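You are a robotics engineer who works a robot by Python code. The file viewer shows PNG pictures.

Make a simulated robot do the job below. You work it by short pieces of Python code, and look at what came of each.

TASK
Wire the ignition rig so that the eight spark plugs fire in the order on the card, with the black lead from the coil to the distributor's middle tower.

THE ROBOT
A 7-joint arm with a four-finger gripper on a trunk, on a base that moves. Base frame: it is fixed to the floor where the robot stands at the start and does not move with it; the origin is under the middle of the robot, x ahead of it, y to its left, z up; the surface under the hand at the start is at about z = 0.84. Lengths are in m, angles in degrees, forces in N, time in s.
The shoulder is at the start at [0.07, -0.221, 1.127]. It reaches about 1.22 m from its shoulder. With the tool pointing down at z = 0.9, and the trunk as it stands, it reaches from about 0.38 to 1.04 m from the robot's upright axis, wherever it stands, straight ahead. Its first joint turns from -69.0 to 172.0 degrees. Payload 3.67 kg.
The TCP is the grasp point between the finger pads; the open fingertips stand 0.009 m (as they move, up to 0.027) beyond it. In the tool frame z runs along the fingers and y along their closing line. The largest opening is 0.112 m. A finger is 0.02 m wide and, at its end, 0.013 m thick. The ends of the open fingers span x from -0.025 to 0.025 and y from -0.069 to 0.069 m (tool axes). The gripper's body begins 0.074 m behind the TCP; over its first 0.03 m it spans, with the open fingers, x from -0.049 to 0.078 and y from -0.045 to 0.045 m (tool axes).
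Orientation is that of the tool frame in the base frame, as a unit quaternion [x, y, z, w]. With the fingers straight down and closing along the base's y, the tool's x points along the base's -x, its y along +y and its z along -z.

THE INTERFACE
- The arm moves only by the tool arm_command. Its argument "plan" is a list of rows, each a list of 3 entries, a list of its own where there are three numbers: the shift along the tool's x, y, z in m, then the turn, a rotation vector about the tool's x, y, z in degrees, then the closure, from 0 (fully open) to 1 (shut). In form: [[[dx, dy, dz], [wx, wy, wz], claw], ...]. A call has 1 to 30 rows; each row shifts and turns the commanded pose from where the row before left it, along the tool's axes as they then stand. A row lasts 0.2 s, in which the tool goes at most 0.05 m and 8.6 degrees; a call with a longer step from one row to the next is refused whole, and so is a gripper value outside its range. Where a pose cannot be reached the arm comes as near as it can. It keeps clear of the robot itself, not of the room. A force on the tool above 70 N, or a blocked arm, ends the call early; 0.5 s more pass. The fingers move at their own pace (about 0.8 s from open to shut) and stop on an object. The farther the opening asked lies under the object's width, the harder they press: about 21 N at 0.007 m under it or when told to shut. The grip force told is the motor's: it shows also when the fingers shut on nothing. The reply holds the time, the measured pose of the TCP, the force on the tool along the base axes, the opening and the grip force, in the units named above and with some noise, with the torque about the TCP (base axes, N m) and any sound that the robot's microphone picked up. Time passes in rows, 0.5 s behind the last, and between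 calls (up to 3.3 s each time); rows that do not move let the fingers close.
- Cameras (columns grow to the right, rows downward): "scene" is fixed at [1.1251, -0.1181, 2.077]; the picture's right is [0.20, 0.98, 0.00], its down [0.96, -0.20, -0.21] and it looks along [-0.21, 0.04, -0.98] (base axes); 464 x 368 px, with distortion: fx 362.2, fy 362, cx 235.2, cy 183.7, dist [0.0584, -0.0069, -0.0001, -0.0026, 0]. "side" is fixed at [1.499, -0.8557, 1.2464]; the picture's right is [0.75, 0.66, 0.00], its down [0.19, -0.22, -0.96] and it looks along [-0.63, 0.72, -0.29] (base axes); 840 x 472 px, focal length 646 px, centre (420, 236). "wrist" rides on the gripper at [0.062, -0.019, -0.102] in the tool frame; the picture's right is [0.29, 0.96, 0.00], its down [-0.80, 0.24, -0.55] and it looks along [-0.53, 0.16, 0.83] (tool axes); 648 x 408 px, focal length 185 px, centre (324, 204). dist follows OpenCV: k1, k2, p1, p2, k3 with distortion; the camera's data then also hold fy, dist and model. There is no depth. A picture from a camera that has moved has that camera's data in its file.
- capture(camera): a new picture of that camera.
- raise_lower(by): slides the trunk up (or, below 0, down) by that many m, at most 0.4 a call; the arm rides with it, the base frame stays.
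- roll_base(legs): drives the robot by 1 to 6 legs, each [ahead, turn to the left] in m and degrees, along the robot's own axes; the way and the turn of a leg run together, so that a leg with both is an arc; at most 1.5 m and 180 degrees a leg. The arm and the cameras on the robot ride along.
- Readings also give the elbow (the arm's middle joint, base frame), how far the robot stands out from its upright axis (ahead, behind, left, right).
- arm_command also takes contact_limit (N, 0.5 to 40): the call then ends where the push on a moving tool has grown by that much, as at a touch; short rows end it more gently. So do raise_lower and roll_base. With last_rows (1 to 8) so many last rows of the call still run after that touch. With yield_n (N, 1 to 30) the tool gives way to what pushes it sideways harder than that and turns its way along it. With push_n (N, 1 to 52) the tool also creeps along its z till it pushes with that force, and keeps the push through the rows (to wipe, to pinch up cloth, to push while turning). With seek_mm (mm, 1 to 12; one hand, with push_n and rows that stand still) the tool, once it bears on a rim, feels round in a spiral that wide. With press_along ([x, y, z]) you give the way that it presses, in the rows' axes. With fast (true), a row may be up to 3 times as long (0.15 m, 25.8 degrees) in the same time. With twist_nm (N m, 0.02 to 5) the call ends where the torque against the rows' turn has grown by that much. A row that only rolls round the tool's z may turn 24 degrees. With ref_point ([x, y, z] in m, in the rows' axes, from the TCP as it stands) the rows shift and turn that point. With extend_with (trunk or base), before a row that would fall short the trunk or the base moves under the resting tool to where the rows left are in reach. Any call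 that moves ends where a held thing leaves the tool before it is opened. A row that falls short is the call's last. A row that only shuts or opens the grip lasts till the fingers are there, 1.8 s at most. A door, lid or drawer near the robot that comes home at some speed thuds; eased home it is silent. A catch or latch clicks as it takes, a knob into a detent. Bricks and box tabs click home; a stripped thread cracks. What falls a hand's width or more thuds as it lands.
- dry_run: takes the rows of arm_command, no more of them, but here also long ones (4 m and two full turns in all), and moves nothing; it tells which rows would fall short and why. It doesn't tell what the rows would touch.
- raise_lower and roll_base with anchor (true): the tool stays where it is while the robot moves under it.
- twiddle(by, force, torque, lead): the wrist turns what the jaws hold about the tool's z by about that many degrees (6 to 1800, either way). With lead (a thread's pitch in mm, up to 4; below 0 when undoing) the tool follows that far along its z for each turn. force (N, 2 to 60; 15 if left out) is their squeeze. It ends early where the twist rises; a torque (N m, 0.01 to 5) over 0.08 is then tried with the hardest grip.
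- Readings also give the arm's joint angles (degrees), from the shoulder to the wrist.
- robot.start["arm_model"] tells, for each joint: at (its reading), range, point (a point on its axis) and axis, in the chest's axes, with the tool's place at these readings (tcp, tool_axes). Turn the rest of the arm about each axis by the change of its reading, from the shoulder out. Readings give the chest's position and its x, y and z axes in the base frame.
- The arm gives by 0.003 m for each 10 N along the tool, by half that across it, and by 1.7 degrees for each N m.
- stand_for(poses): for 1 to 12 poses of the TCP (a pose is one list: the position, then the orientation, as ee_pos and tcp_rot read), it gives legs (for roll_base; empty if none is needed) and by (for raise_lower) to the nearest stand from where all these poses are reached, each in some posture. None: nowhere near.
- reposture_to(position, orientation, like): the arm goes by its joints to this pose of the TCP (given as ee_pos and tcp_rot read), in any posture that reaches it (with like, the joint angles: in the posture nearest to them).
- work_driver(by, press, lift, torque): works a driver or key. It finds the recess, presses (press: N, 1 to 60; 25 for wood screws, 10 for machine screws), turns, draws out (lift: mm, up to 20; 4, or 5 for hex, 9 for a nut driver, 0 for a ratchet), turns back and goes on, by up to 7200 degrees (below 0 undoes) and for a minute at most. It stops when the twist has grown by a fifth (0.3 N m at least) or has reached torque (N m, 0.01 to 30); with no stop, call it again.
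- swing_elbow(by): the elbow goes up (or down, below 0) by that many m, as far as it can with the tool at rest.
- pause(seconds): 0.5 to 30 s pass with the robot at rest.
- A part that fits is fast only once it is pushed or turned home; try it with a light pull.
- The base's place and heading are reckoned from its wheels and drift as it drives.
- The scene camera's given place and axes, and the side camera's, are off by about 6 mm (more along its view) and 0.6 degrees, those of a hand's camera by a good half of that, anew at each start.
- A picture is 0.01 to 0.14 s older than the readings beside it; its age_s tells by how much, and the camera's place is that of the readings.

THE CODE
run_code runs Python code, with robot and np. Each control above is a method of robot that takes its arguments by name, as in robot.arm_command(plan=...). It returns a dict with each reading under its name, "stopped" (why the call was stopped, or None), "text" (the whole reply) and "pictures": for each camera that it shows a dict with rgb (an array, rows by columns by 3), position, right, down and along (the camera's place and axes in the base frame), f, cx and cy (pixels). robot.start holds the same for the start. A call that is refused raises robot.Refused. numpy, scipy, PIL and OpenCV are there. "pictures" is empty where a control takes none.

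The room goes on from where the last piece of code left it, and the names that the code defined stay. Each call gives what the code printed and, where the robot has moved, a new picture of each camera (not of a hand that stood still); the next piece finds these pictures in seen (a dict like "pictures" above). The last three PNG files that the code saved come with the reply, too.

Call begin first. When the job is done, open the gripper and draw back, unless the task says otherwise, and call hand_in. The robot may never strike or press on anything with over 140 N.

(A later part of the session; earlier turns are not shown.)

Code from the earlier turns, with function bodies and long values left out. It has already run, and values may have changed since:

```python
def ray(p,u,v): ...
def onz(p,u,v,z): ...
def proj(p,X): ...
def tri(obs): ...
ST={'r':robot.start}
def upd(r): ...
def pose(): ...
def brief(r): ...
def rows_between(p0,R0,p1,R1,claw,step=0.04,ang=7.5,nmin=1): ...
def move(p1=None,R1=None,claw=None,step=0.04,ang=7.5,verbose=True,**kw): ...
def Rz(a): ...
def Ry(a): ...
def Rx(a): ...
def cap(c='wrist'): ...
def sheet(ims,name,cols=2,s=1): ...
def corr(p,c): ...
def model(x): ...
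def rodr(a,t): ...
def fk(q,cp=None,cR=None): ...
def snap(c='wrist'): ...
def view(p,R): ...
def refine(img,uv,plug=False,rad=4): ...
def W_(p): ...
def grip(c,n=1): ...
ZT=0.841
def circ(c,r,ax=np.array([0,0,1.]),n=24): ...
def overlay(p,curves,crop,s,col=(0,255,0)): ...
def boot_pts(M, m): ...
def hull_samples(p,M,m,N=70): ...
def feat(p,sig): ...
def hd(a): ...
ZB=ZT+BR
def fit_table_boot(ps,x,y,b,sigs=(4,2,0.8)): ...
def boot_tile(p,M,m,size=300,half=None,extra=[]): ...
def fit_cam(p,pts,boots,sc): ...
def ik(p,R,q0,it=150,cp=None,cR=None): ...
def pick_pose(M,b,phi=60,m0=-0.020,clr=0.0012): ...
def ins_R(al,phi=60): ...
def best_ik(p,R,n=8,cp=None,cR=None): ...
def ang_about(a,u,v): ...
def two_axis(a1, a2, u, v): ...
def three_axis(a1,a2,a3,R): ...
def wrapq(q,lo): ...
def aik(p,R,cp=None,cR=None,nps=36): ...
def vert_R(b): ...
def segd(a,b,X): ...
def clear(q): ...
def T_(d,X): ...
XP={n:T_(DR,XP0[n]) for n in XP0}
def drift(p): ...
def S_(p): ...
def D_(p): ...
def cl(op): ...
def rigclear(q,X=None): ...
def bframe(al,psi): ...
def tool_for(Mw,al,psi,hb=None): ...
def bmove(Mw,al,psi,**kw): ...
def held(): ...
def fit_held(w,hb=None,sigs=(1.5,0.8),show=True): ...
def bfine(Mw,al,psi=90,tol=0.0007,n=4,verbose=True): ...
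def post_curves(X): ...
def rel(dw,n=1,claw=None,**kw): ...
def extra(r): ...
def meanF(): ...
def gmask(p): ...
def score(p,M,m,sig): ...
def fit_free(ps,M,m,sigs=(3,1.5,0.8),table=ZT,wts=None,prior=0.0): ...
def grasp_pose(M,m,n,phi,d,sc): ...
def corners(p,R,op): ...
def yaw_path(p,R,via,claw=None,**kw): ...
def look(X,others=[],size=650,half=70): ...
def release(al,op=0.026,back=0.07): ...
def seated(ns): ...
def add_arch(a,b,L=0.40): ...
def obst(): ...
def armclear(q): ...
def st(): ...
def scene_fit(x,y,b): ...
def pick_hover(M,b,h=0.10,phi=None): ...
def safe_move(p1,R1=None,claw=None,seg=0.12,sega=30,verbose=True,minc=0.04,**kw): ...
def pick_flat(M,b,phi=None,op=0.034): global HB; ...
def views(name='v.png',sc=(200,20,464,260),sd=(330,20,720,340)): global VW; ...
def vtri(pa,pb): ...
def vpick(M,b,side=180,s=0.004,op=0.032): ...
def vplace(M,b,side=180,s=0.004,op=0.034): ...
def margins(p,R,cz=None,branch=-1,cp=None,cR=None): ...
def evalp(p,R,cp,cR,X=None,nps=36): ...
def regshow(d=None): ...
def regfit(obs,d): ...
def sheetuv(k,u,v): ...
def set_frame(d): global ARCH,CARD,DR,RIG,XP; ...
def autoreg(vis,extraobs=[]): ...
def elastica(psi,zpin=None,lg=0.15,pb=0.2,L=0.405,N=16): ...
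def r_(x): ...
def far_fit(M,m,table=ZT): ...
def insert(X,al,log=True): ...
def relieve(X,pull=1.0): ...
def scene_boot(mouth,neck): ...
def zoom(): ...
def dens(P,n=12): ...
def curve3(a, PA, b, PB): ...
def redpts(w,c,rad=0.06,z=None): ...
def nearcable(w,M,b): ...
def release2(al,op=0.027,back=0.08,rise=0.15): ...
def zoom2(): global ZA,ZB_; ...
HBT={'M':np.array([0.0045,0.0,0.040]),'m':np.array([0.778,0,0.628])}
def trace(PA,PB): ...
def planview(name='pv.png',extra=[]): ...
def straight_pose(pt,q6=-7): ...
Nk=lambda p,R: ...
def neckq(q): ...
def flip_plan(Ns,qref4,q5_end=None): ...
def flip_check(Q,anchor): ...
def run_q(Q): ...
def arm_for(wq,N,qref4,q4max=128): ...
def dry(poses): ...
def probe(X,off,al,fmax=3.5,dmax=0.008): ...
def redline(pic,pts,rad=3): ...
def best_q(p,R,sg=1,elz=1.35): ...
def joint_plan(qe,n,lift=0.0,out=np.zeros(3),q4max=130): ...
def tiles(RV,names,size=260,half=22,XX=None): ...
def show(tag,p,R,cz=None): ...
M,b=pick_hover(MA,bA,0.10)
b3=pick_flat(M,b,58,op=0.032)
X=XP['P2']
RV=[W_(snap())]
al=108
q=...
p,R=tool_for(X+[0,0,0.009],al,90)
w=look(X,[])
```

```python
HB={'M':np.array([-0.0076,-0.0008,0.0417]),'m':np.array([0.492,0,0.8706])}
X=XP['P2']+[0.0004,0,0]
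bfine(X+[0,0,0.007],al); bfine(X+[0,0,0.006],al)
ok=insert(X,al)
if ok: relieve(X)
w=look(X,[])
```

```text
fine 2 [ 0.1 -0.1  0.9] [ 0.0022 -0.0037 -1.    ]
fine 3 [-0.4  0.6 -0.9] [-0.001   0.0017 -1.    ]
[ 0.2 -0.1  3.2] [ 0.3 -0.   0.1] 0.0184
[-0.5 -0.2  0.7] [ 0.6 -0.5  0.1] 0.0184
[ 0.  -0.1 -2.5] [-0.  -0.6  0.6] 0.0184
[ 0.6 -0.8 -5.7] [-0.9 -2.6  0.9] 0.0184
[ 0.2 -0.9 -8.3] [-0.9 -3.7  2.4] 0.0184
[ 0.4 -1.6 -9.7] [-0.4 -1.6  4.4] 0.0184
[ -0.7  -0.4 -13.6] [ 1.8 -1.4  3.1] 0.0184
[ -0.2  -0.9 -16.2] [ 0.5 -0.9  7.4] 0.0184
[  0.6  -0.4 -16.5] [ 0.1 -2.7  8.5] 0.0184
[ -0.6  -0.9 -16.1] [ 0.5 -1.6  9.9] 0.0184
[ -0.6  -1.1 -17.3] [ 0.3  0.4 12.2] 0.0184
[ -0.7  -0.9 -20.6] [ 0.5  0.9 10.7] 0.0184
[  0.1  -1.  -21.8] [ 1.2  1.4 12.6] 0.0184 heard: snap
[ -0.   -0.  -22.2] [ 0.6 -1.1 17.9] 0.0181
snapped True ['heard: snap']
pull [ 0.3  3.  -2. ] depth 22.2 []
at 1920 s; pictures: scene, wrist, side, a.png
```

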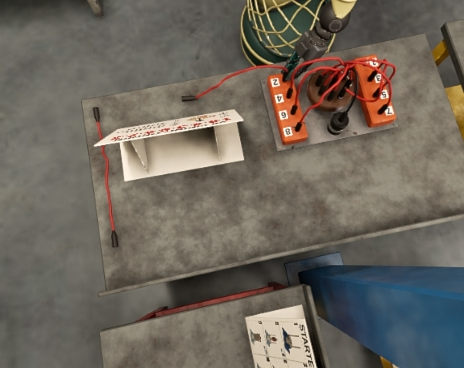

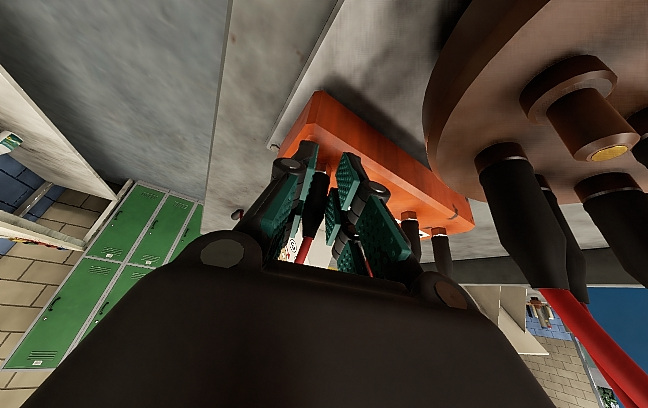

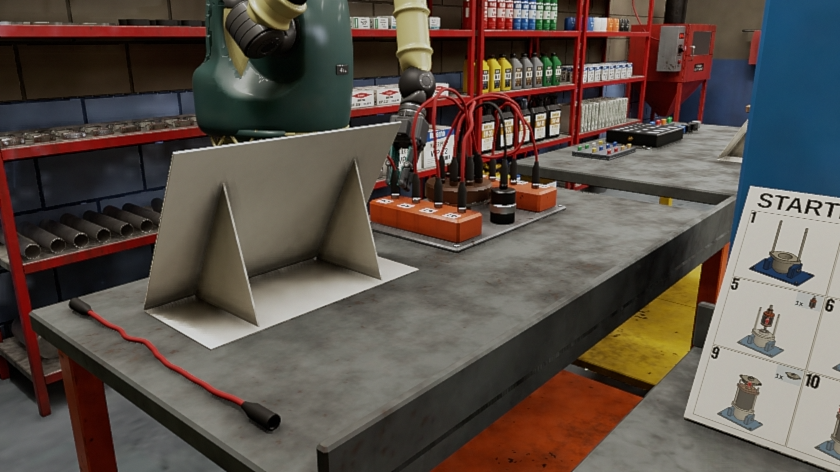

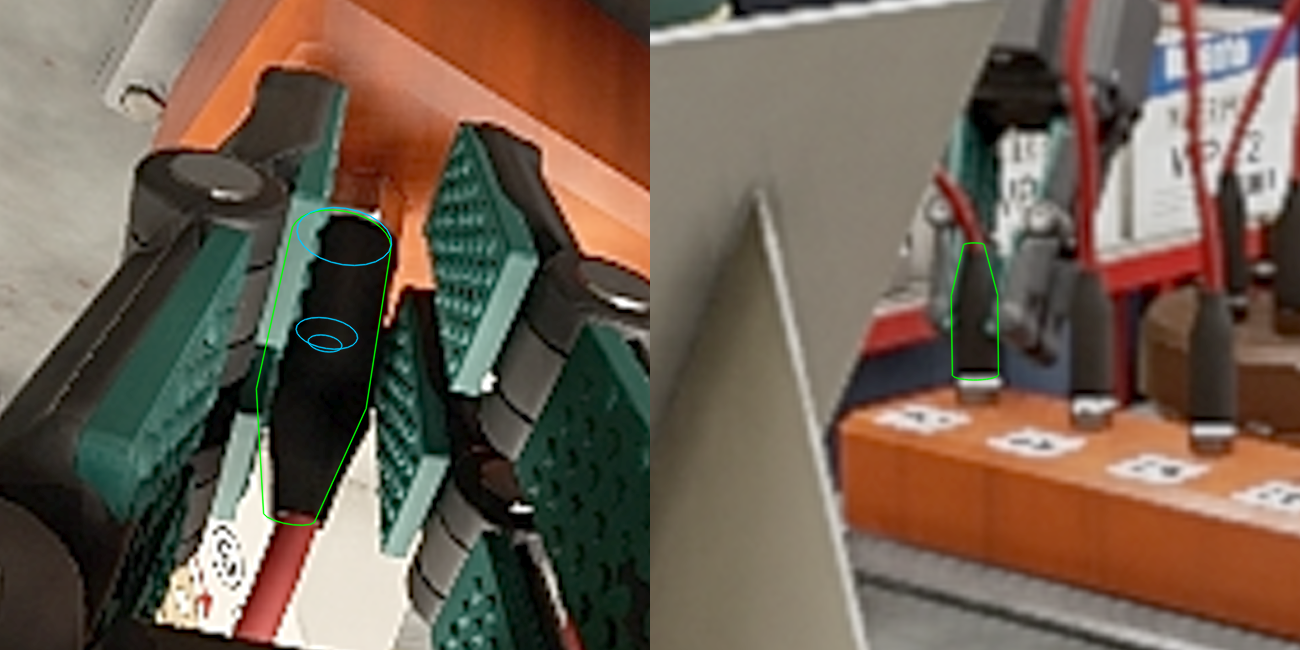

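```python
p,R=pose()
grip(cl(0.026),2)
for d_ in [hd(al)*0.015+[0,0,0.016], hd(118)*0.035+[0,0,0.05]]:
    r=move(p+d_,R,step=0.006,contact_limit=3.5)
    if r['stopped']: raise RuntimeError(r['text'])
seated(['P2'])
safe_move(p+[-0.05,0.02,0.15],R,step=0.012,contact_limit=3)
M,b=scene_boot((182,99),(197,97.5)); print('neck dist',np.linalg.norm((M-hd(b)*0.05-XP['P2'])[:2]))
safe_move([0.49,0.08,1.14],vert_R(130),claw=cl(0.032))
safe_move([0.50,-0.10,1.12],vert_R(-170))
safe_move([M[0],M[1],1.04],vert_R(b))
w=W_(snap()); M,b,sc=fit_table_boot([w],M[0],M[1],b); print(M,b,sc); sheet([boot_tile(w,M,hd(b),600,half=70)],'a.png',1)
```

```text
t=1920.5 pos=[0.5424, 0.1905, 0.9444] F=[1.0, -0.1, 0.0] T=[0.01, 0.03, 0.0] op=0.0259 gf=0.1 stop=None
t=1921.9 pos=[0.5367, 0.204, 0.9608] F=[0.3, -0.3, 0.9] T=[0.02, -0.01, 0.04] op=0.0259 gf=0.0 stop=None err [-0.7 -0.4  0.1] 0.0
t=1923.9 pos=[0.5247, 0.2201, 0.9962] F=[-0.6, 0.4, 0.1] T=[0.01, 0.0, 0.0] op=0.0259 gf=0.0 stop=None err [-0.9 -0.9  1.5] 0.09
t=1929.5 pos=[0.4929, 0.2097, 1.0941] F=[-0.1, -0.6, 0.2] op=0.0259 err [ 0.9 -0.4 -0.6] q [152   1  -6 127 -58 -31 129] card 0.32 rig 0.11 
scene [ 0.5101 -0.203   0.8505] -102.9 0.49
neck dist 0.32021044461640985
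t=1933.6 pos=[0.4892, 0.0799, 1.1422] F=[-0.3, 0.1, -0.3] op=0.0316 err [-0.8 -0.1  2.2] q [169  42 -10 117 -51 -53  75] card 0.24 rig 0.18 
t=1937.7 pos=[0.499, -0.1014, 1.1232] F=[-0.3, -1.2, 0.4] op=0.0316 err [-1.  -1.4  3.2] q [170  42 -28 105 -40 -51 -12] card 0.2 rig 0.29 
t=1941.1 pos=[0.5098, -0.2035, 1.039] F=[0.6, -0.4, -0.2] op=0.0316 err [-0.3 -0.5 -1. ] q [160  46 -32  95 -33 -45 -93] card 0.16 rig 0.34 
[ 0.5141 -0.2018  0.8505] -97.55779223815927 0.6482177061490489
at 1942 s; pictures: scene, wrist, side, s.png, a.png
```

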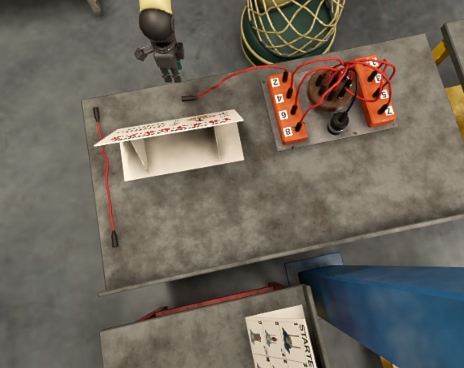

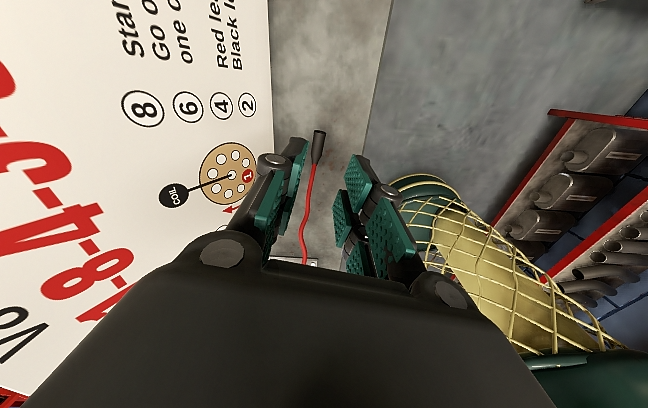

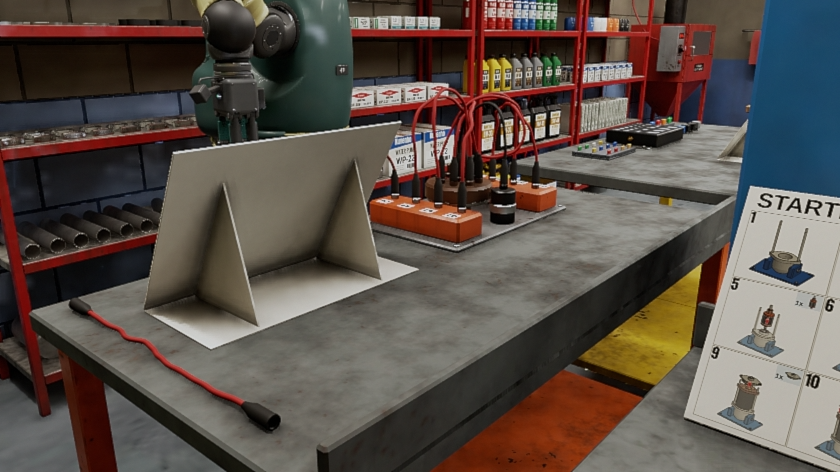

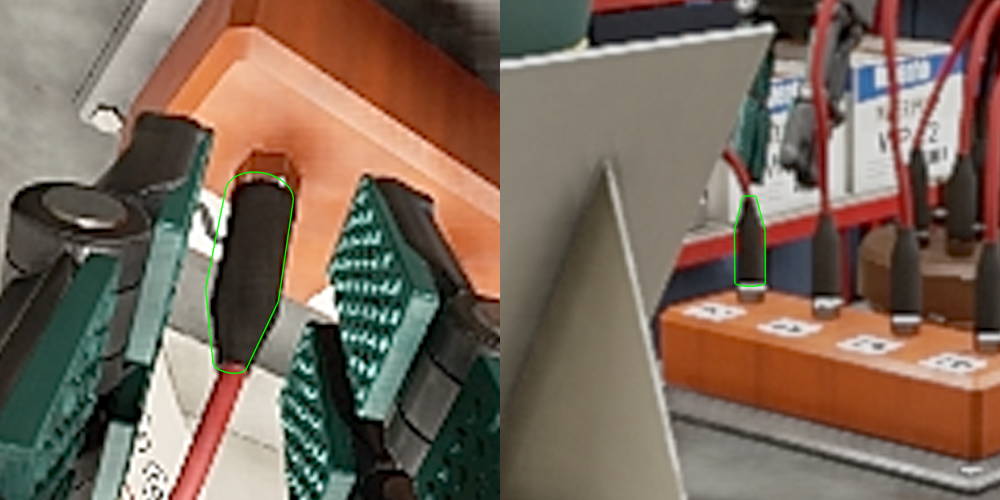

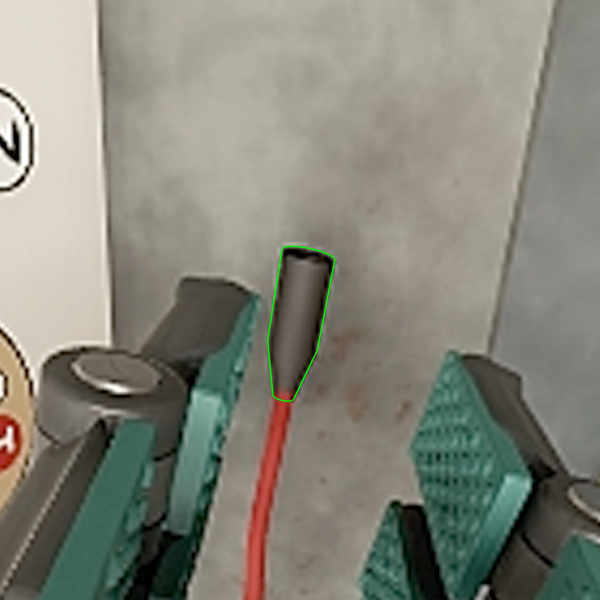

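```python
a=S_(snap('scene'))
def redcol(pic,pts,rad=3):
    im=pic['rgb'].astype(float); out=[]
    for x,y in pts:
        x0,y0=int(round(x)),int(round(y)); sub=im[y0-rad:y0+rad+1,x0]; wt=np.clip(sub[...,0]-(sub[...,1]+sub[...,2])/2-25,0,None)
        out.append((x0+0.5,(wt*np.arange(y0-rad,y0+rad+1)).sum()/max(wt.sum(),1e-6)+0.5))
    return np.array(out)
PA=redcol(a,[(198,97),(205,93),(212,88),(219,84),(226,78),(234,73),(244,69)],4); PB=redline(w,[(314,166),(311,180),(308,195),(306,210),(303,225),(301,240),(303,255)],6)+0.5
print(PA,PB); Cc=curve3(w,PB,a,PA); N=M-hd(b)*0.052
print(np.c_[(N-Cc[:,:3])@hd(b),(Cc[:,:3]-N)@hd(b+90),Cc[:,2]-ZT,Cc[:,3]][::2].round(3))
```

```text
[[198.5     95.9831]
 [205.5     92.5402]
 [212.5     88.2897]
 [219.5     84.1963]
 [226.5     78.1242]
 [234.5     74.4718]
 [244.5     70.8627]] [[314.1006 166.5   ]
 [311.2553 180.5   ]
 [308.3486 195.5   ]
 [307.3759 210.5   ]
 [302.5843 225.5   ]
 [301.3428 240.5   ]
 [304.88   255.5   ]]
[[ 0.005 -0.003  0.017  0.004]
 [ 0.009  0.001  0.03   0.   ]
 [ 0.018  0.001  0.037  0.   ]
 [ 0.028  0.001  0.044  0.001]
 [ 0.036  0.002  0.054  0.   ]
 [ 0.045  0.001  0.061  0.   ]
 [ 0.055 -0.001  0.068  0.   ]
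 [ 0.062  0.001  0.079  0.   ]
 [ 0.068  0.003  0.089  0.   ]
 [ 0.078  0.002  0.096  0.   ]
 [ 0.087  0.001  0.103  0.   ]
 [ 0.096 -0.004  0.108  0.   ]
 [ 0.106 -0.008  0.114  0.   ]]
at 1942 s; pictures: scene, wrist, side
```

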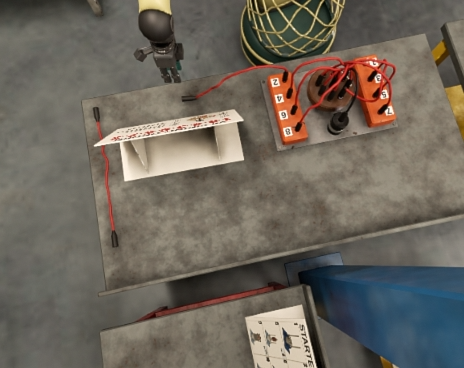

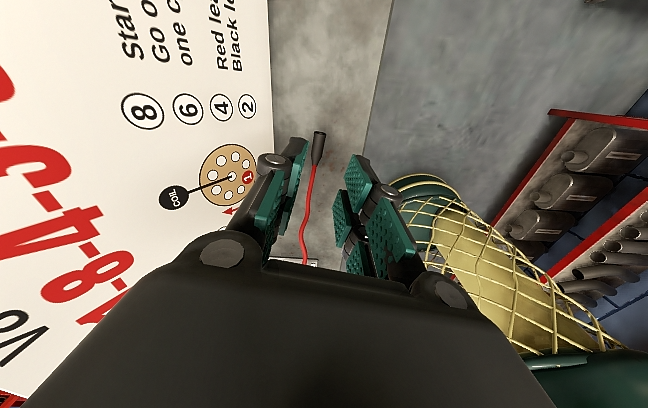

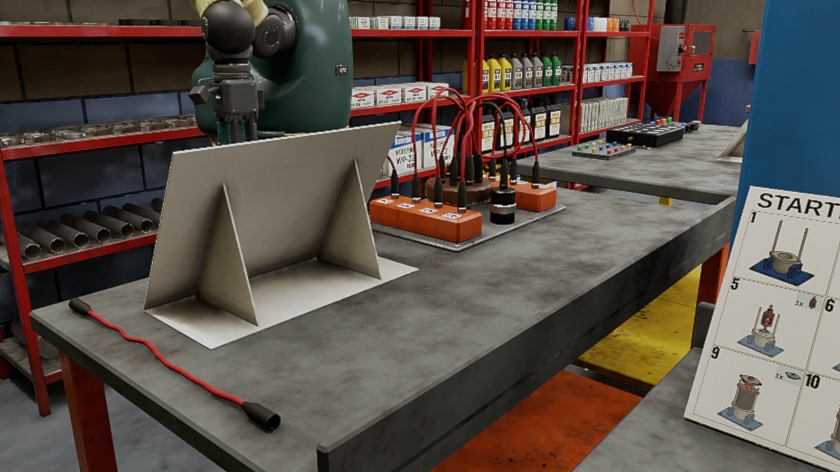

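```python
vpick(M,b,side=0,s=0.002)
bt=-55; N=np.array([0.497,-0.143,ZB]); M,b=vplace(N+hd(bt)*0.05,bt,side=0,s=0.002)
print('neck dist',np.linalg.norm((M-hd(b)*0.05-XP['P2'])[:2]))
show('pick',*pick_pose(M,b,39,-0.031))
```

```text
t=1944.0 pos=[0.5141, -0.1984, 0.9227] F=[0.8, 0.0, 0.4] op=0.0316 err [-0.2  1.4  3.4] q [149  51 -27  94 -37 -37 -94] card 0.11 rig 0.33 
[ 0.5138 -0.2021  0.8505] -97.47672121345643 0.46880078962919225
t=1947.9 pos=[0.514, -0.2, 0.866] F=[0.6, 0.2, -0.2] T=[-0.01, 0.0, 0.0] op=0.0316 gf=0.0 stop=stopped in row 4: the force on the tool changed by as much as was asked; the commanded pose now lies on the row's line, as far along as the tool got err [-0.   0.2 -3.3] 0.13
t=1949.0 pos=[0.5143, -0.2001, 0.8657] F=[-0.1, 0.2, 1.2] T=[0.0, 0.0, 0.0] op=0.018 gf=20.7 stop=None
t=1950.6 pos=[0.5136, -0.201, 0.8913] F=[0.5, 0.8, 0.6] op=0.018 err [-0.7 -0.9  0.6] q [144  54 -25  91 -37 -36 -95] card 0.1 rig 0.33 
t=1953.9 pos=[0.5267, -0.1824, 0.8887] F=[0.6, -0.7, -0.2] op=0.018 err [ 2.2 -0.1  0.7] q [ 146   58  -19   92  -51  -40 -127] card 0.08 rig 0.3 
t=1956.8 pos=[0.5235, -0.1825, 0.8665] F=[-0.8, -0.4, 0.8] T=[-0.01, 0.02, 0.05] op=0.018 gf=20.8 stop=stopped in row 7: the force on the tool changed by as much as was asked; the commanded pose now lies on the row's line, as far along as the tool got err [-1.  -0.2 -1.5] 0.37
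t=1957.5 pos=[0.5227, -0.1829, 0.868] F=[-2.2, 2.2, 4.8] T=[0.03, -0.07, 0.07] op=0.0346 gf=0.1 stop=None
t=1960.7 pos=[0.527, -0.1847, 0.9465] F=[0.7, 0.1, -0.3] op=0.0346 err [ 2.5 -2.4 -3.5] q [ 154   56  -23   93  -48  -43 -128] card 0.11 rig 0.31 
[ 0.5244 -0.1839  0.8505] -55.14298856805016 0.46557625931433416
neck dist 0.312301528227543
pick [[(25, [144, 54, -20, 113, -139, -44, -39])], [(31, [112, 8, -45, 113, -21, 27, -109])]]
at 1961 s; pictures: scene, wrist, side, a.png, b.png
```

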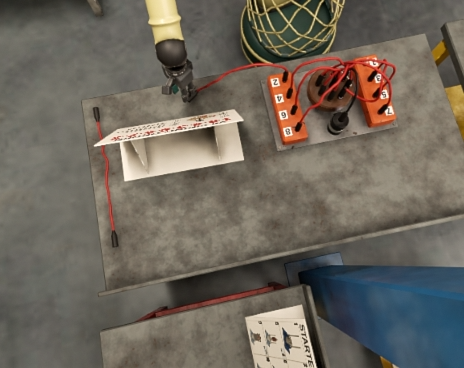

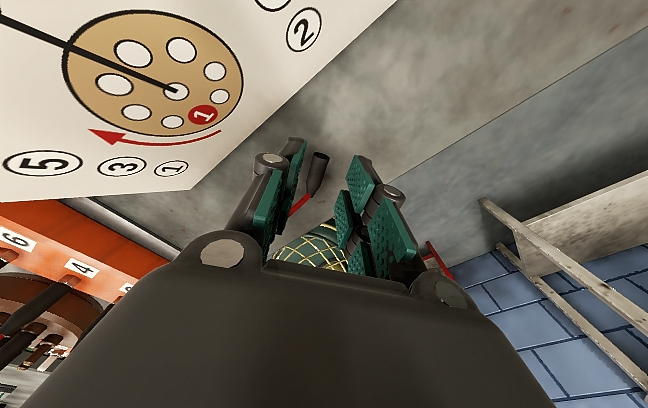

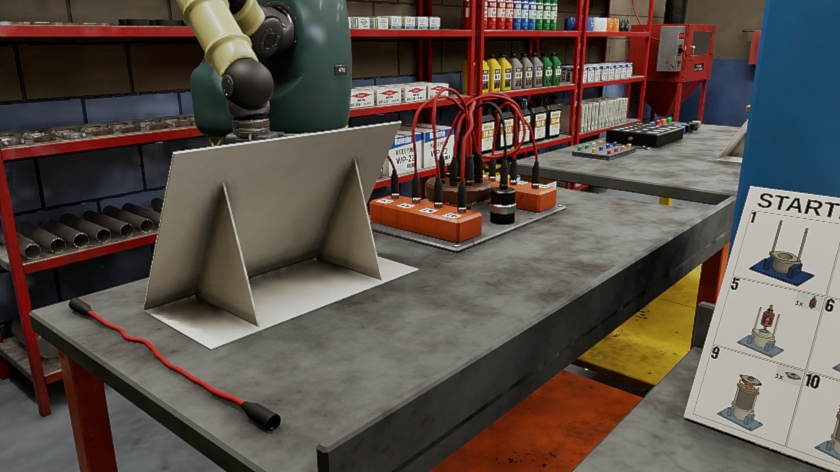

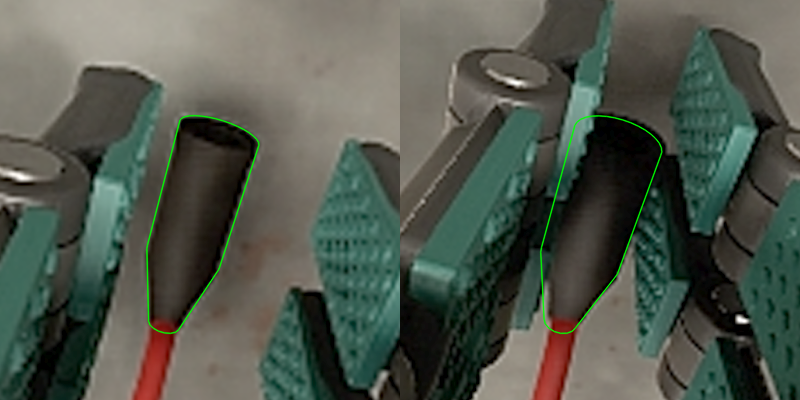

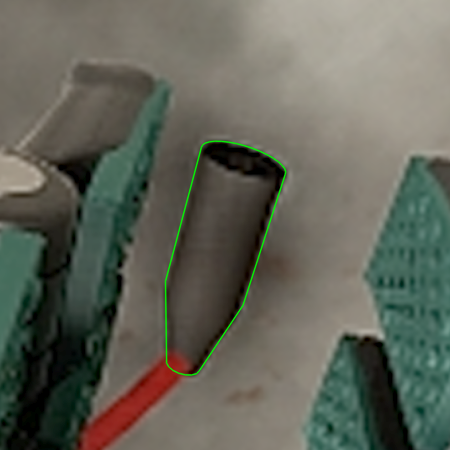

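```python
M0=-0.031
safe_move([0.51,-0.18,1.0],pose()[1])
pk,Rk=pick_pose(M,b,39,M0)
A_=sorted([a for a in best_q(pk+[0,0,0.11],Rk,1) if a[0]>14],key=lambda a:np.abs(a[1]-np.array([135,20,-38,115,-45,22,-105])).sum()); qe=np.array(A_[0][1]); print(np.round(qe),ST['r']['joint angles'])
Q=joint_plan(qe,3,0.01); flip_check(Q,XP['P2'])
q=qe
for tag,(p,R) in {'pick':(pk,Rk),'c0':tool_for([0.50,-0.14,0.97],-70,20,HBT),'c1':tool_for([0.495,-0.08,1.04],-100,55,HBT),'c2':tool_for([0.49,0.03,1.10],-125,80,HBT),'c3':tool_for([0.50,0.15,1.10],-140,90,HBT),'c4':tool_for([0.54,0.275,1.02],-157,90,HBT)}.items():
    q,e,pts=ik(p,R,q); print(tag,np.round(q),round(e,4),round(clear(q),3),round(armclear(q),3))
```

```text
t=1962.9 pos=[0.5119, -0.1821, 0.9993] F=[-1.0, -0.7, 0.0] op=0.0346 err [ 1.9 -2.1 -0.7] q [ 160   51  -28   97  -44  -44 -130] card 0.14 rig 0.31 
[ 124.    6.  -49.  118.  -33.   22. -105.] [160.4, 51.1, -28.3, 97.1, -44.3, -44.3, -130.3]
[ 150.   34.  -35.  105.  -40.  -22. -122.] maxd 0.331 minz 0.957 clear 0.144 z axis [ 0.1  -0.24 -0.97] x axis [ 0.51 -0.82  0.26]
[ 138.   19.  -41.  112.  -37.   -0. -113.] maxd 0.325 minz 0.96 clear 0.155 z axis [ 0.22 -0.42 -0.88] x axis [ 0.46 -0.75  0.47]
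[ 124.    6.  -49.  118.  -33.   22. -105.] maxd 0.318 minz 0.951 clear 0.161 z axis [ 0.36 -0.52 -0.78] x axis [ 0.44 -0.64  0.63]
pick [ 110.    6.  -47.  114.  -24.   28. -104.] 0.0 0.117 0.175
c0 [147.  25. -35. 113. -45. -15. -99.] 0.0001 0.169 0.24
c1 [169.  46. -31. 104. -22. -48. -98.] 0.0 0.195 0.287
c2 [ 170.   33.  -42.  118.   39.  -41. -125.] 0.0002 0.251 0.275
c3 [ 170.   31.  -34.  133.   86.  -29. -154.] 0.0001 0.279 0.207
c4 [ 144.    6.  -19.  139.  143.  -50. -171.] 0.0 0.311 0.134
at 1963 s; pictures: scene, wrist, side
```

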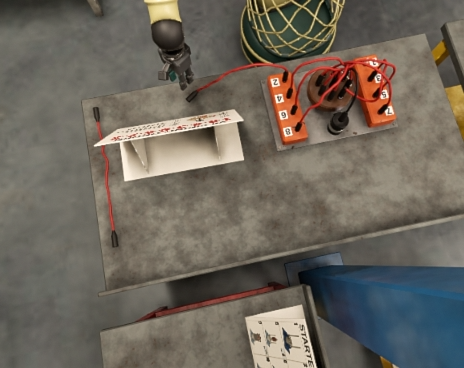

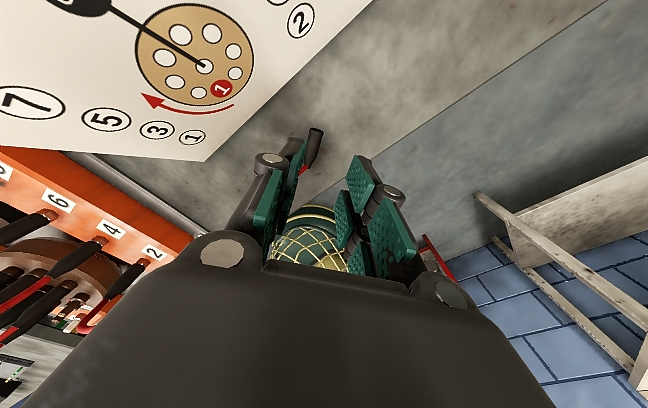

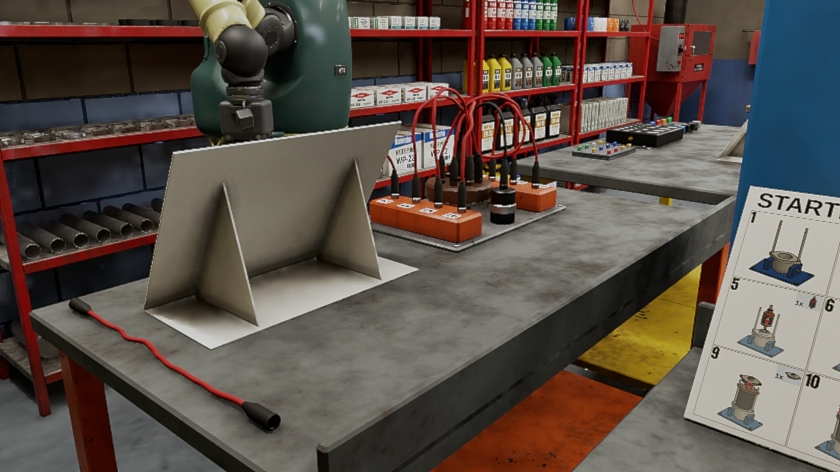

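```python
import inspect
run_q(Q)
M,b=pick_hover(M,b,0.08,phi=39)
```

```text
t=1965.5 pos=[0.5089, -0.1769, 1.0056] F=[0.9, 0.1, 0.0] T=[-0.01, 0.04, -0.02] op=0.0346 gf=0.1 stop=None [ 151.   36.  -34.  104.  -42.  -24. -121.] 1.2653 []
t=1967.5 pos=[0.5063, -0.1629, 1.0084] F=[0.3, 0.3, -0.4] T=[-0.01, 0.01, -0.01] op=0.0346 gf=0.1 stop=None [ 138.   18.  -42.  113.  -38.   -0. -112.] 1.2646 []
t=1969.1 pos=[0.5092, -0.1555, 0.9928] F=[0.6, -0.1, -0.1] T=[0.01, -0.05, -0.01] op=0.0346 gf=0.1 stop=None [ 124.    6.  -49.  118.  -32.   21. -106.] 1.2646 []
t=1970.4 pos=[0.5108, -0.1602, 0.9543] F=[0.2, 0.8, -0.4] op=0.0346 err [ 2.5  0.7 -4.1] q [ 119    7  -48  116  -30   24 -105] card 0.15 rig 0.22 
hover fit [ 0.5227 -0.1841  0.8505] -55.2 0.58
at pick: q [ 110.    7.  -46.  113.  -24.   28. -104.] e 0.0001 card 0.119 rig 0.176
at 1971 s; pictures: scene, wrist, side, a.png
```

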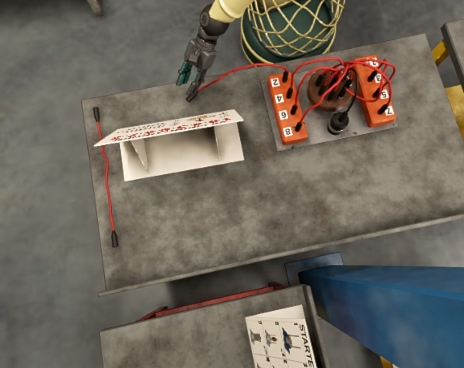

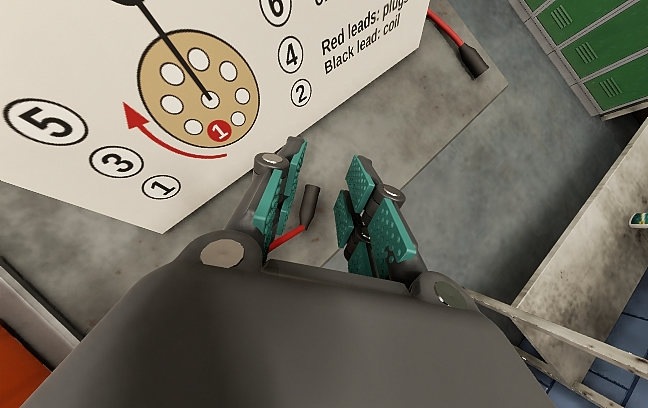

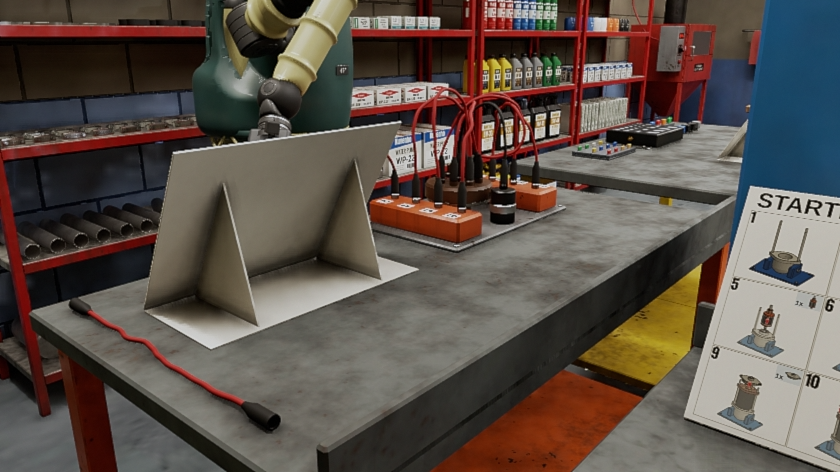

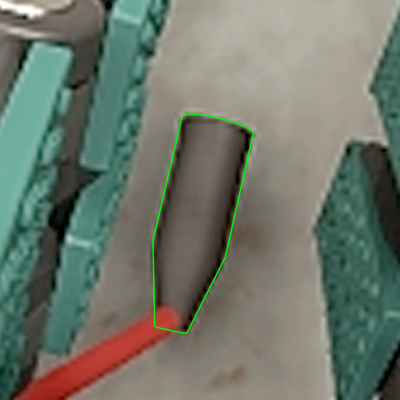

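```python
b3=pick_flat(M,b,phi=39,op=0.028)
```

```text
t=1972.4 pos=[0.5043, -0.1588, 0.9085] F=[0.4, -0.8, 0.1] op=0.0285 err [-2.3  2.2  4.1] q [ 113    7  -47  115  -27   28 -104] card 0.13 rig 0.19 
[ 0.524  -0.1829  0.8505] -55.5 0.49
t=1974.1 pos=[0.5086, -0.1615, 0.8883] F=[-0.5, 0.4, 0.8] T=[-0.01, -0.04, -0.01] op=0.0285 gf=0.0 stop=None err [ 0.5 -1.8  1.6] 0.46
t=1975.3 pos=[0.5083, -0.1616, 0.8782] F=[0.3, 0.1, 0.0] T=[-0.03, 0.06, 0.0] op=0.0285 gf=0.0 stop=None err [ 0.2 -1.9 -0.5] 0.55
corner 1.0
in tool [ 0.0034 -0.0003  0.0389] [ 0.7738 -0.0081  0.6333] 0.32
t=1976.6 pos=[0.507, -0.1599, 0.8798] F=[-0.6, 0.2, 0.6] T=[-0.05, -0.02, 0.03] op=0.0185 gf=20.5 stop=None
{'M': array([0.0041, 0.0003, 0.0413]), 'm': array([0.7739, 0.    , 0.6333])}
t=1978.3 pos=[0.5075, -0.1585, 0.9365] F=[-0.8, 0.0, -0.3] op=0.0185 err [ 0.5  1.4 -3.3] q [ 117    7  -48  116  -28   25 -104] card 0.14 rig 0.21 
held fit [-0.1142  1.466  -0.0836 -0.0877 -0.693 ] [0.004  0.0015 0.0412] [ 0.7728 -0.0121  0.6345] 0.48
at 1979 s; pictures: scene, wrist, side, a.png
```

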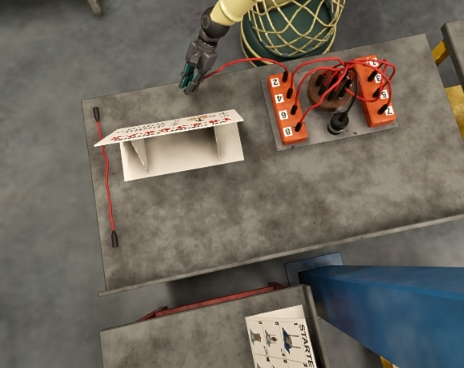

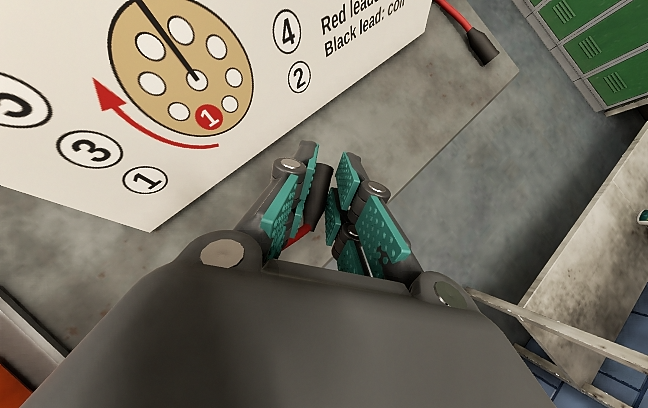

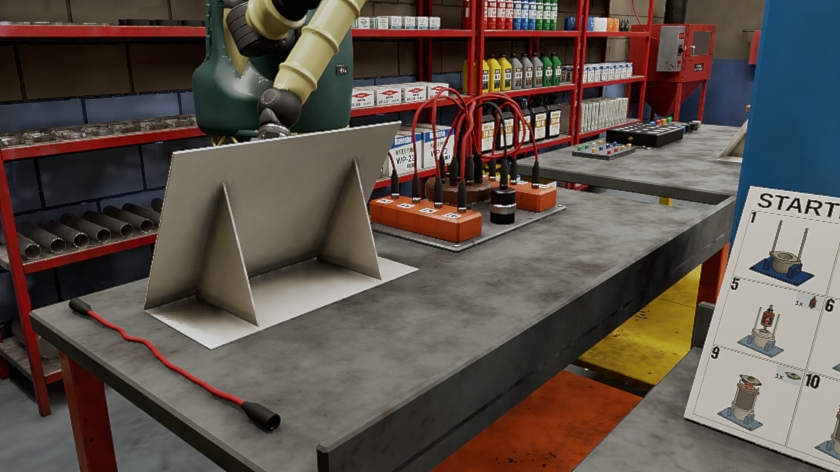

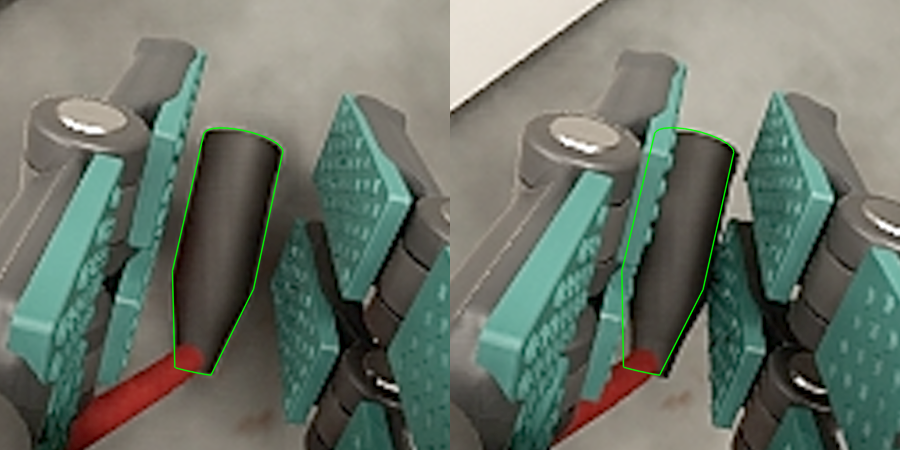

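```python
print(held(), {k:np.round(v,4) for k,v in XP.items()})
for cz in (1.265,1.375):
  for tag,Mw,al,psi in [('a',(0.50,-0.15,1.0),-75,10),('b',(0.49,-0.12,1.03),-100,30),('c',(0.49,-0.08,1.04),-100,60),('d',(0.49,0.0,1.06),-110,90),('e',(0.49,0.12,1.08),-130,90),('f',(0.54,0.275,1.02),-157,90)]:
    p,R=tool_for(np.array(Mw),al,psi); show(tag+str(cz),p,R,cz)
```

```text
(array([ 0.5238, -0.1829,  0.9072]), array([ 0.5609, -0.8279, -0.    ])) {'C': array([0.6196, 0.3089, 0.9604]), 'K': array([0.7431, 0.3082, 0.9586]), 'T0': array([0.5764, 0.3273, 0.9604]), 'T1': array([0.6021, 0.3525, 0.9604]), 'T2': array([0.6381, 0.3521, 0.9604]), 'T3': array([0.6632, 0.3264, 0.9604]), 'T4': array([0.6629, 0.2905, 0.9604]), 'T5': array([0.6372, 0.2653, 0.9604]), 'T6': array([0.6012, 0.2656, 0.9604]), 'T7': array([0.576 , 0.2913, 0.9604]), 'P1': array([0.5531, 0.455 , 0.9343]), 'P2': array([0.5496, 0.1647, 0.9343]), 'P3': array([0.6152, 0.4543, 0.9343]), 'P4': array([0.6118, 0.164 , 0.9343]), 'P5': array([0.6774, 0.4535, 0.9343]), 'P6': array([0.6739, 0.1632, 0.9343]), 'P7': array([0.7396, 0.4528, 0.9343]), 'P8': array([0.7361, 0.1625, 0.9343])}
a1.265 [[(29, [136, 9, -43, 115, 10, -6, -138])], [(29, [140, 13, -40, 115, 134, 8, 94])]]
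b1.265 [[(32, [137, 9, -49, 107, 31, -36, -137])], [(27, [131, 4, -54, 107, -135, 41, 32])]]
c1.265 [[(25, [144, 23, -48, 102, 38, -57, -147])], [(37, [133, 15, -56, 102, -127, 67, 21])]]
d1.265 [[(25, [41, 108, 122, 106, -26, -54, -86])], [(32, [138, 23, -53, 106, -116, 82, 21])]]
e1.265 [[(17, [37, 112, 128, 127, -45, -25, -48])], [(17, [37, 112, 128, 127, 135, 25, 132])]]
f1.265 [[(5, [149, 25, -12, 139, 153, -39, 166])], [(5, [146, 12, -17, 139, -36, 46, 5])]]
a1.375 [[(31, [138, 31, -27, 113, -103, -23, -36])], [(31, [122, 10, -41, 113, -64, 5, -57])]]
b1.375 [[(37, [131, 17, -41, 107, 28, -25, -134])], [(33, [124, 10, -48, 107, -130, 32, 29])]]
c1.375 [[(28, [142, 34, -39, 101, 31, -44, -144])], [(42, [126, 19, -50, 101, -121, 60, 16])]]
d1.375 [[(23, [24, 105, 124, 104, -18, -47, -100])], [(39, [130, 30, -45, 104, -113, 76, 16])]]
e1.375 [[(19, [27, 107, 124, 125, -40, -15, -61])], [(19, [145, 31, -37, 125, -94, 51, 13])]]
f1.375 [[(10, [133, 28, -8, 134, 154, -49, 162])], [(10, [130, 13, -15, 134, -32, 58, 0])]]
at 1979 s; pictures: none, as the robot has not moved
```

```python
bmove(np.array([0.51,-0.16,0.99]),-58,0)
r=upd(robot.raise_lower(by=0.105,anchor=True)); print(brief(r),r['chest position'],np.round(r['joint angles']))
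anchor=XP['P2']+[0,0,0.054-0.0225]
p,R=tool_for(np.array([0.49,-0.10,1.03]),-100,45); A_=best_q(p,R,1); print([(round(a[0]),np.round(a[1])) for a in A_[:3]])
qe=A_[0][1]; Q=joint_plan(qe,5); flip_check(Q,anchor)
```

```text
t=1980.3 pos=[0.4913, -0.1371, 1.0221] F=[-1.2, -0.1, 0.1] op=0.0185 err [-3.4 -2.1  2.8] q [ 127    4  -49  121  -32   19 -104] card 0.19 rig 0.24 
t=1982.6 pos=[0.4916, -0.1372, 1.0219] F=[-1.0, 0.2, -0.7] T=[-0.02, -0.02, 0.01] op=0.0185 gf=21.1 stop=None [-0.165, 0.4729, 1.3697] [ 114.    4.  -47.  118.  -24.   27. -103.]
[(39, array([ 65.,  96., 104., 104.,  95.,  76., 118.])), (38, array([ 126.,   15.,  -49.,  104., -124.,   46.,   21.])), (37, array([ 127.,   16.,  -48.,  104., -127.,   44.,   23.]))]
[123.  16. -39. 124.  -0.  36. -59.] maxd 0.292 minz 0.971 clear 0.19 z axis [ 0.42 -0.54 -0.73] x axis [-0.74 -0.67  0.07]
[129.  27. -26. 126.  23.  46. -14.] maxd 0.282 minz 0.957 clear 0.217 z axis [ 0.43 -0.59 -0.69] x axis [-0.67  0.3  -0.68]
[ 97. 102.  67. 122.  47.  56.  30.] maxd 0.274 minz 0.833 clear 0.091 z axis [ 0.58 -0.17 -0.8 ] x axis [0.8  0.32 0.51]
[ 83.  98.  85. 113.  71.  66.  74.] maxd 0.269 minz 1.019 clear 0.192 z axis [ 0.32 -0.11 -0.94] x axis [ 0.68 -0.67  0.31]
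[ 65.  96. 104. 104.  95.  76. 118.] maxd 0.26 minz 1.027 clear 0.192 z axis [ 0.02  0.1  -1.  ] x axis [-0.17 -0.98 -0.1 ]
at 1983 s; pictures: scene, wrist, side
```

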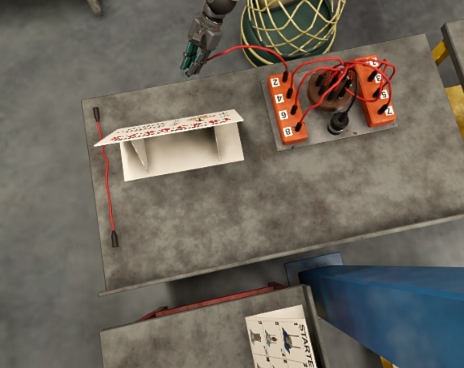

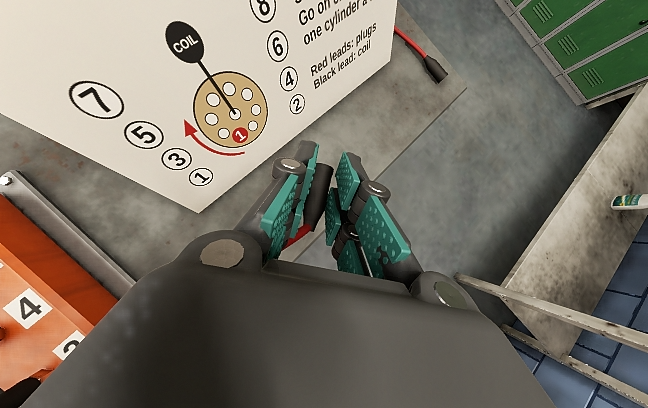

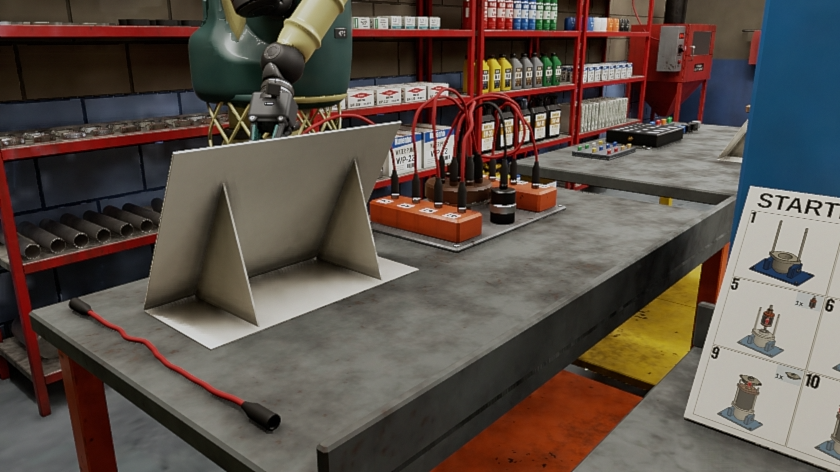

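```python
qe=A_[1][1]; Q=joint_plan(qe,5); flip_check(Q,anchor)
```

```text
[117.   6. -49. 118. -44.  30. -78.] maxd 0.292 minz 0.985 clear 0.19 z axis [ 0.36 -0.4  -0.84] x axis [ 0.29 -0.81  0.51]
[119.   9. -51. 116. -64.  34. -53.] maxd 0.282 minz 0.992 clear 0.2 z axis [ 0.35 -0.25 -0.9 ] x axis [ 0.18 -0.93  0.33]
[122.  11. -52. 113. -84.  38. -29.] maxd 0.274 minz 1.001 clear 0.203 z axis [ 0.29 -0.1  -0.95] x axis [ 0.08 -0.99  0.13]
[ 124.   13.  -51.  109. -104.   42.   -4.] maxd 0.266 minz 1.011 clear 0.201 z axis [ 0.17  0.02 -0.98] x axis [-0.04 -1.   -0.03]
[ 126.   15.  -49.  104. -124.   46.   21.] maxd 0.26 minz 1.018 clear 0.193 z axis [ 0.02  0.1  -1.  ] x axis [-0.17 -0.98 -0.1 ]
at 1983 s; pictures: none, as the robot has not moved
```

```python
run_q(Q)
bmove(np.array([0.48,-0.04,1.06]),-105,80)
zoom2('side',None) if False else None
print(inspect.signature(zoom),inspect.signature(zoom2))
```

```text
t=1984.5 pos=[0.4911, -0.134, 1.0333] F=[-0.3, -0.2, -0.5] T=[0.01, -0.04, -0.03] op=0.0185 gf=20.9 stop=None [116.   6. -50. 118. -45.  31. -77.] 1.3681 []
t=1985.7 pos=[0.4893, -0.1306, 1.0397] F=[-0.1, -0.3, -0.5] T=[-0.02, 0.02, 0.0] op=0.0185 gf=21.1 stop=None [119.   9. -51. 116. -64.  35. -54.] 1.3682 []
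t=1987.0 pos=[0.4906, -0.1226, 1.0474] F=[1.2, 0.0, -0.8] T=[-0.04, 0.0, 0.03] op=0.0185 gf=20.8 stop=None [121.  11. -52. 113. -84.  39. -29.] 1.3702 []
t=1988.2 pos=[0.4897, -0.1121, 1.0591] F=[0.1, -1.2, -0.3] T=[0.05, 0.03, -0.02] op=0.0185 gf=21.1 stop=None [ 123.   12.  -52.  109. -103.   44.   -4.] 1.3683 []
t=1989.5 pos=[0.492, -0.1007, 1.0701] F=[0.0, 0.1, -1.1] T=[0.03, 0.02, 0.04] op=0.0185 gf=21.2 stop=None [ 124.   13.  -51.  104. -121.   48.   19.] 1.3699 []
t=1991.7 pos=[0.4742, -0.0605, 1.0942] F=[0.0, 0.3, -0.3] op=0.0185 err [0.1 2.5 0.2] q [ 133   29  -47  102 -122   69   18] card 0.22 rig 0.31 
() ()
at 1992 s; pictures: scene, wrist, side
```

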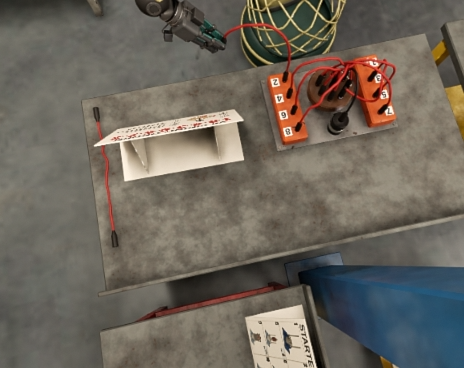

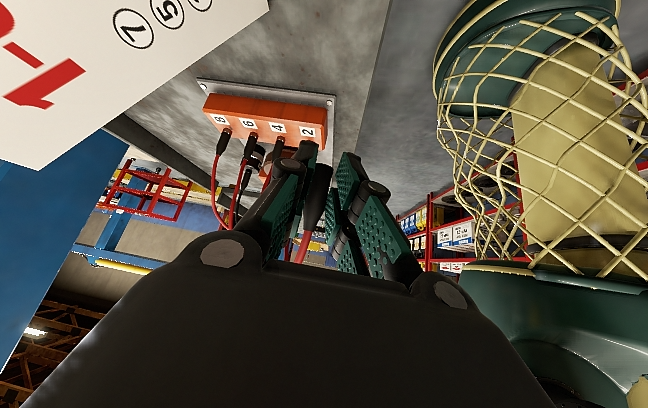

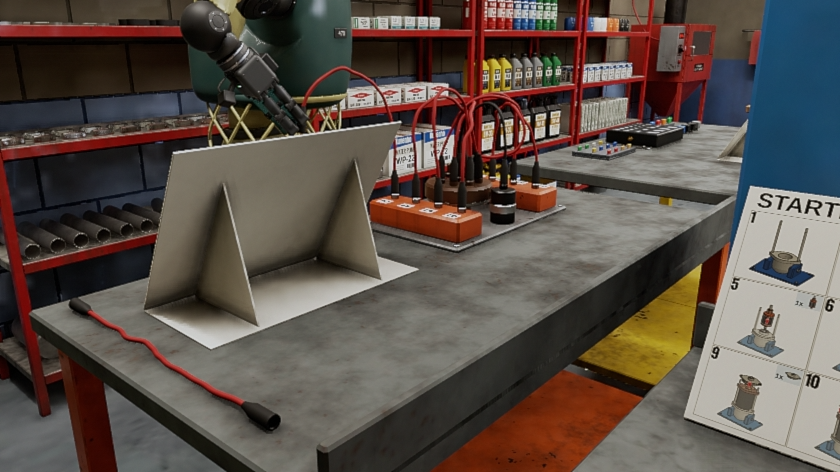

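```python
WP=[((0.46,0.04,1.06),-118,90),((0.45,0.12,1.06),-135,90),((0.47,0.20,1.05),-150,90),((0.52,0.265,1.03),-157,90),((0.552,0.281,1.0),-157,90)]
q=ST['r']['joint angles']
for Mw,al,psi in WP:
    p,R=tool_for(np.array(Mw),al,psi); q,e,_=ik(p,R,q); print(np.round(q),round(e,4),round(armclear(q),3)); show('  ',p,R)
dry([tool_for(np.array(Mw),al,psi) for Mw,al,psi in WP])
```

```text
[ 139.   32.  -45.  115. -110.   64.   14.] 0.0002 0.279
   [[(29, [31, 110, 117, 115, -16, -34, -96])], [(29, [122, 19, -52, 115, -96, 86, 9])]]
[145.  32. -40. 131. -86.  52.   5.] 0.0 0.246
   [[(13, [5, 118, 133, 131, 62, -10, -159])], [(13, [144, 30, -40, 131, -85, 54, 5])]]
[142.  29. -26. 139. -51.  51. -10.] 0.0 0.205
   [[(5, [144, 33, -25, 139, 130, -48, 167])], [(5, [137, 21, -29, 139, -53, 59, -2])]]
[134.  23. -13. 137. -30.  53. -12.] 0.0 0.155
   [[(7, [135, 26, -11, 137, 151, -51, 164])], [(7, [132, 13, -17, 137, -33, 59, -1])]]
[130.  22.  -9. 132. -28.  52. -11.] 0.0 0.123
   [[(11, [119, -10, -27, 133, 148, -71, -155])], [(11, [127, 12, -14, 133, -30, 58, 0])]]
every row is in reach
at 1992 s; pictures: scene, wrist, side
```

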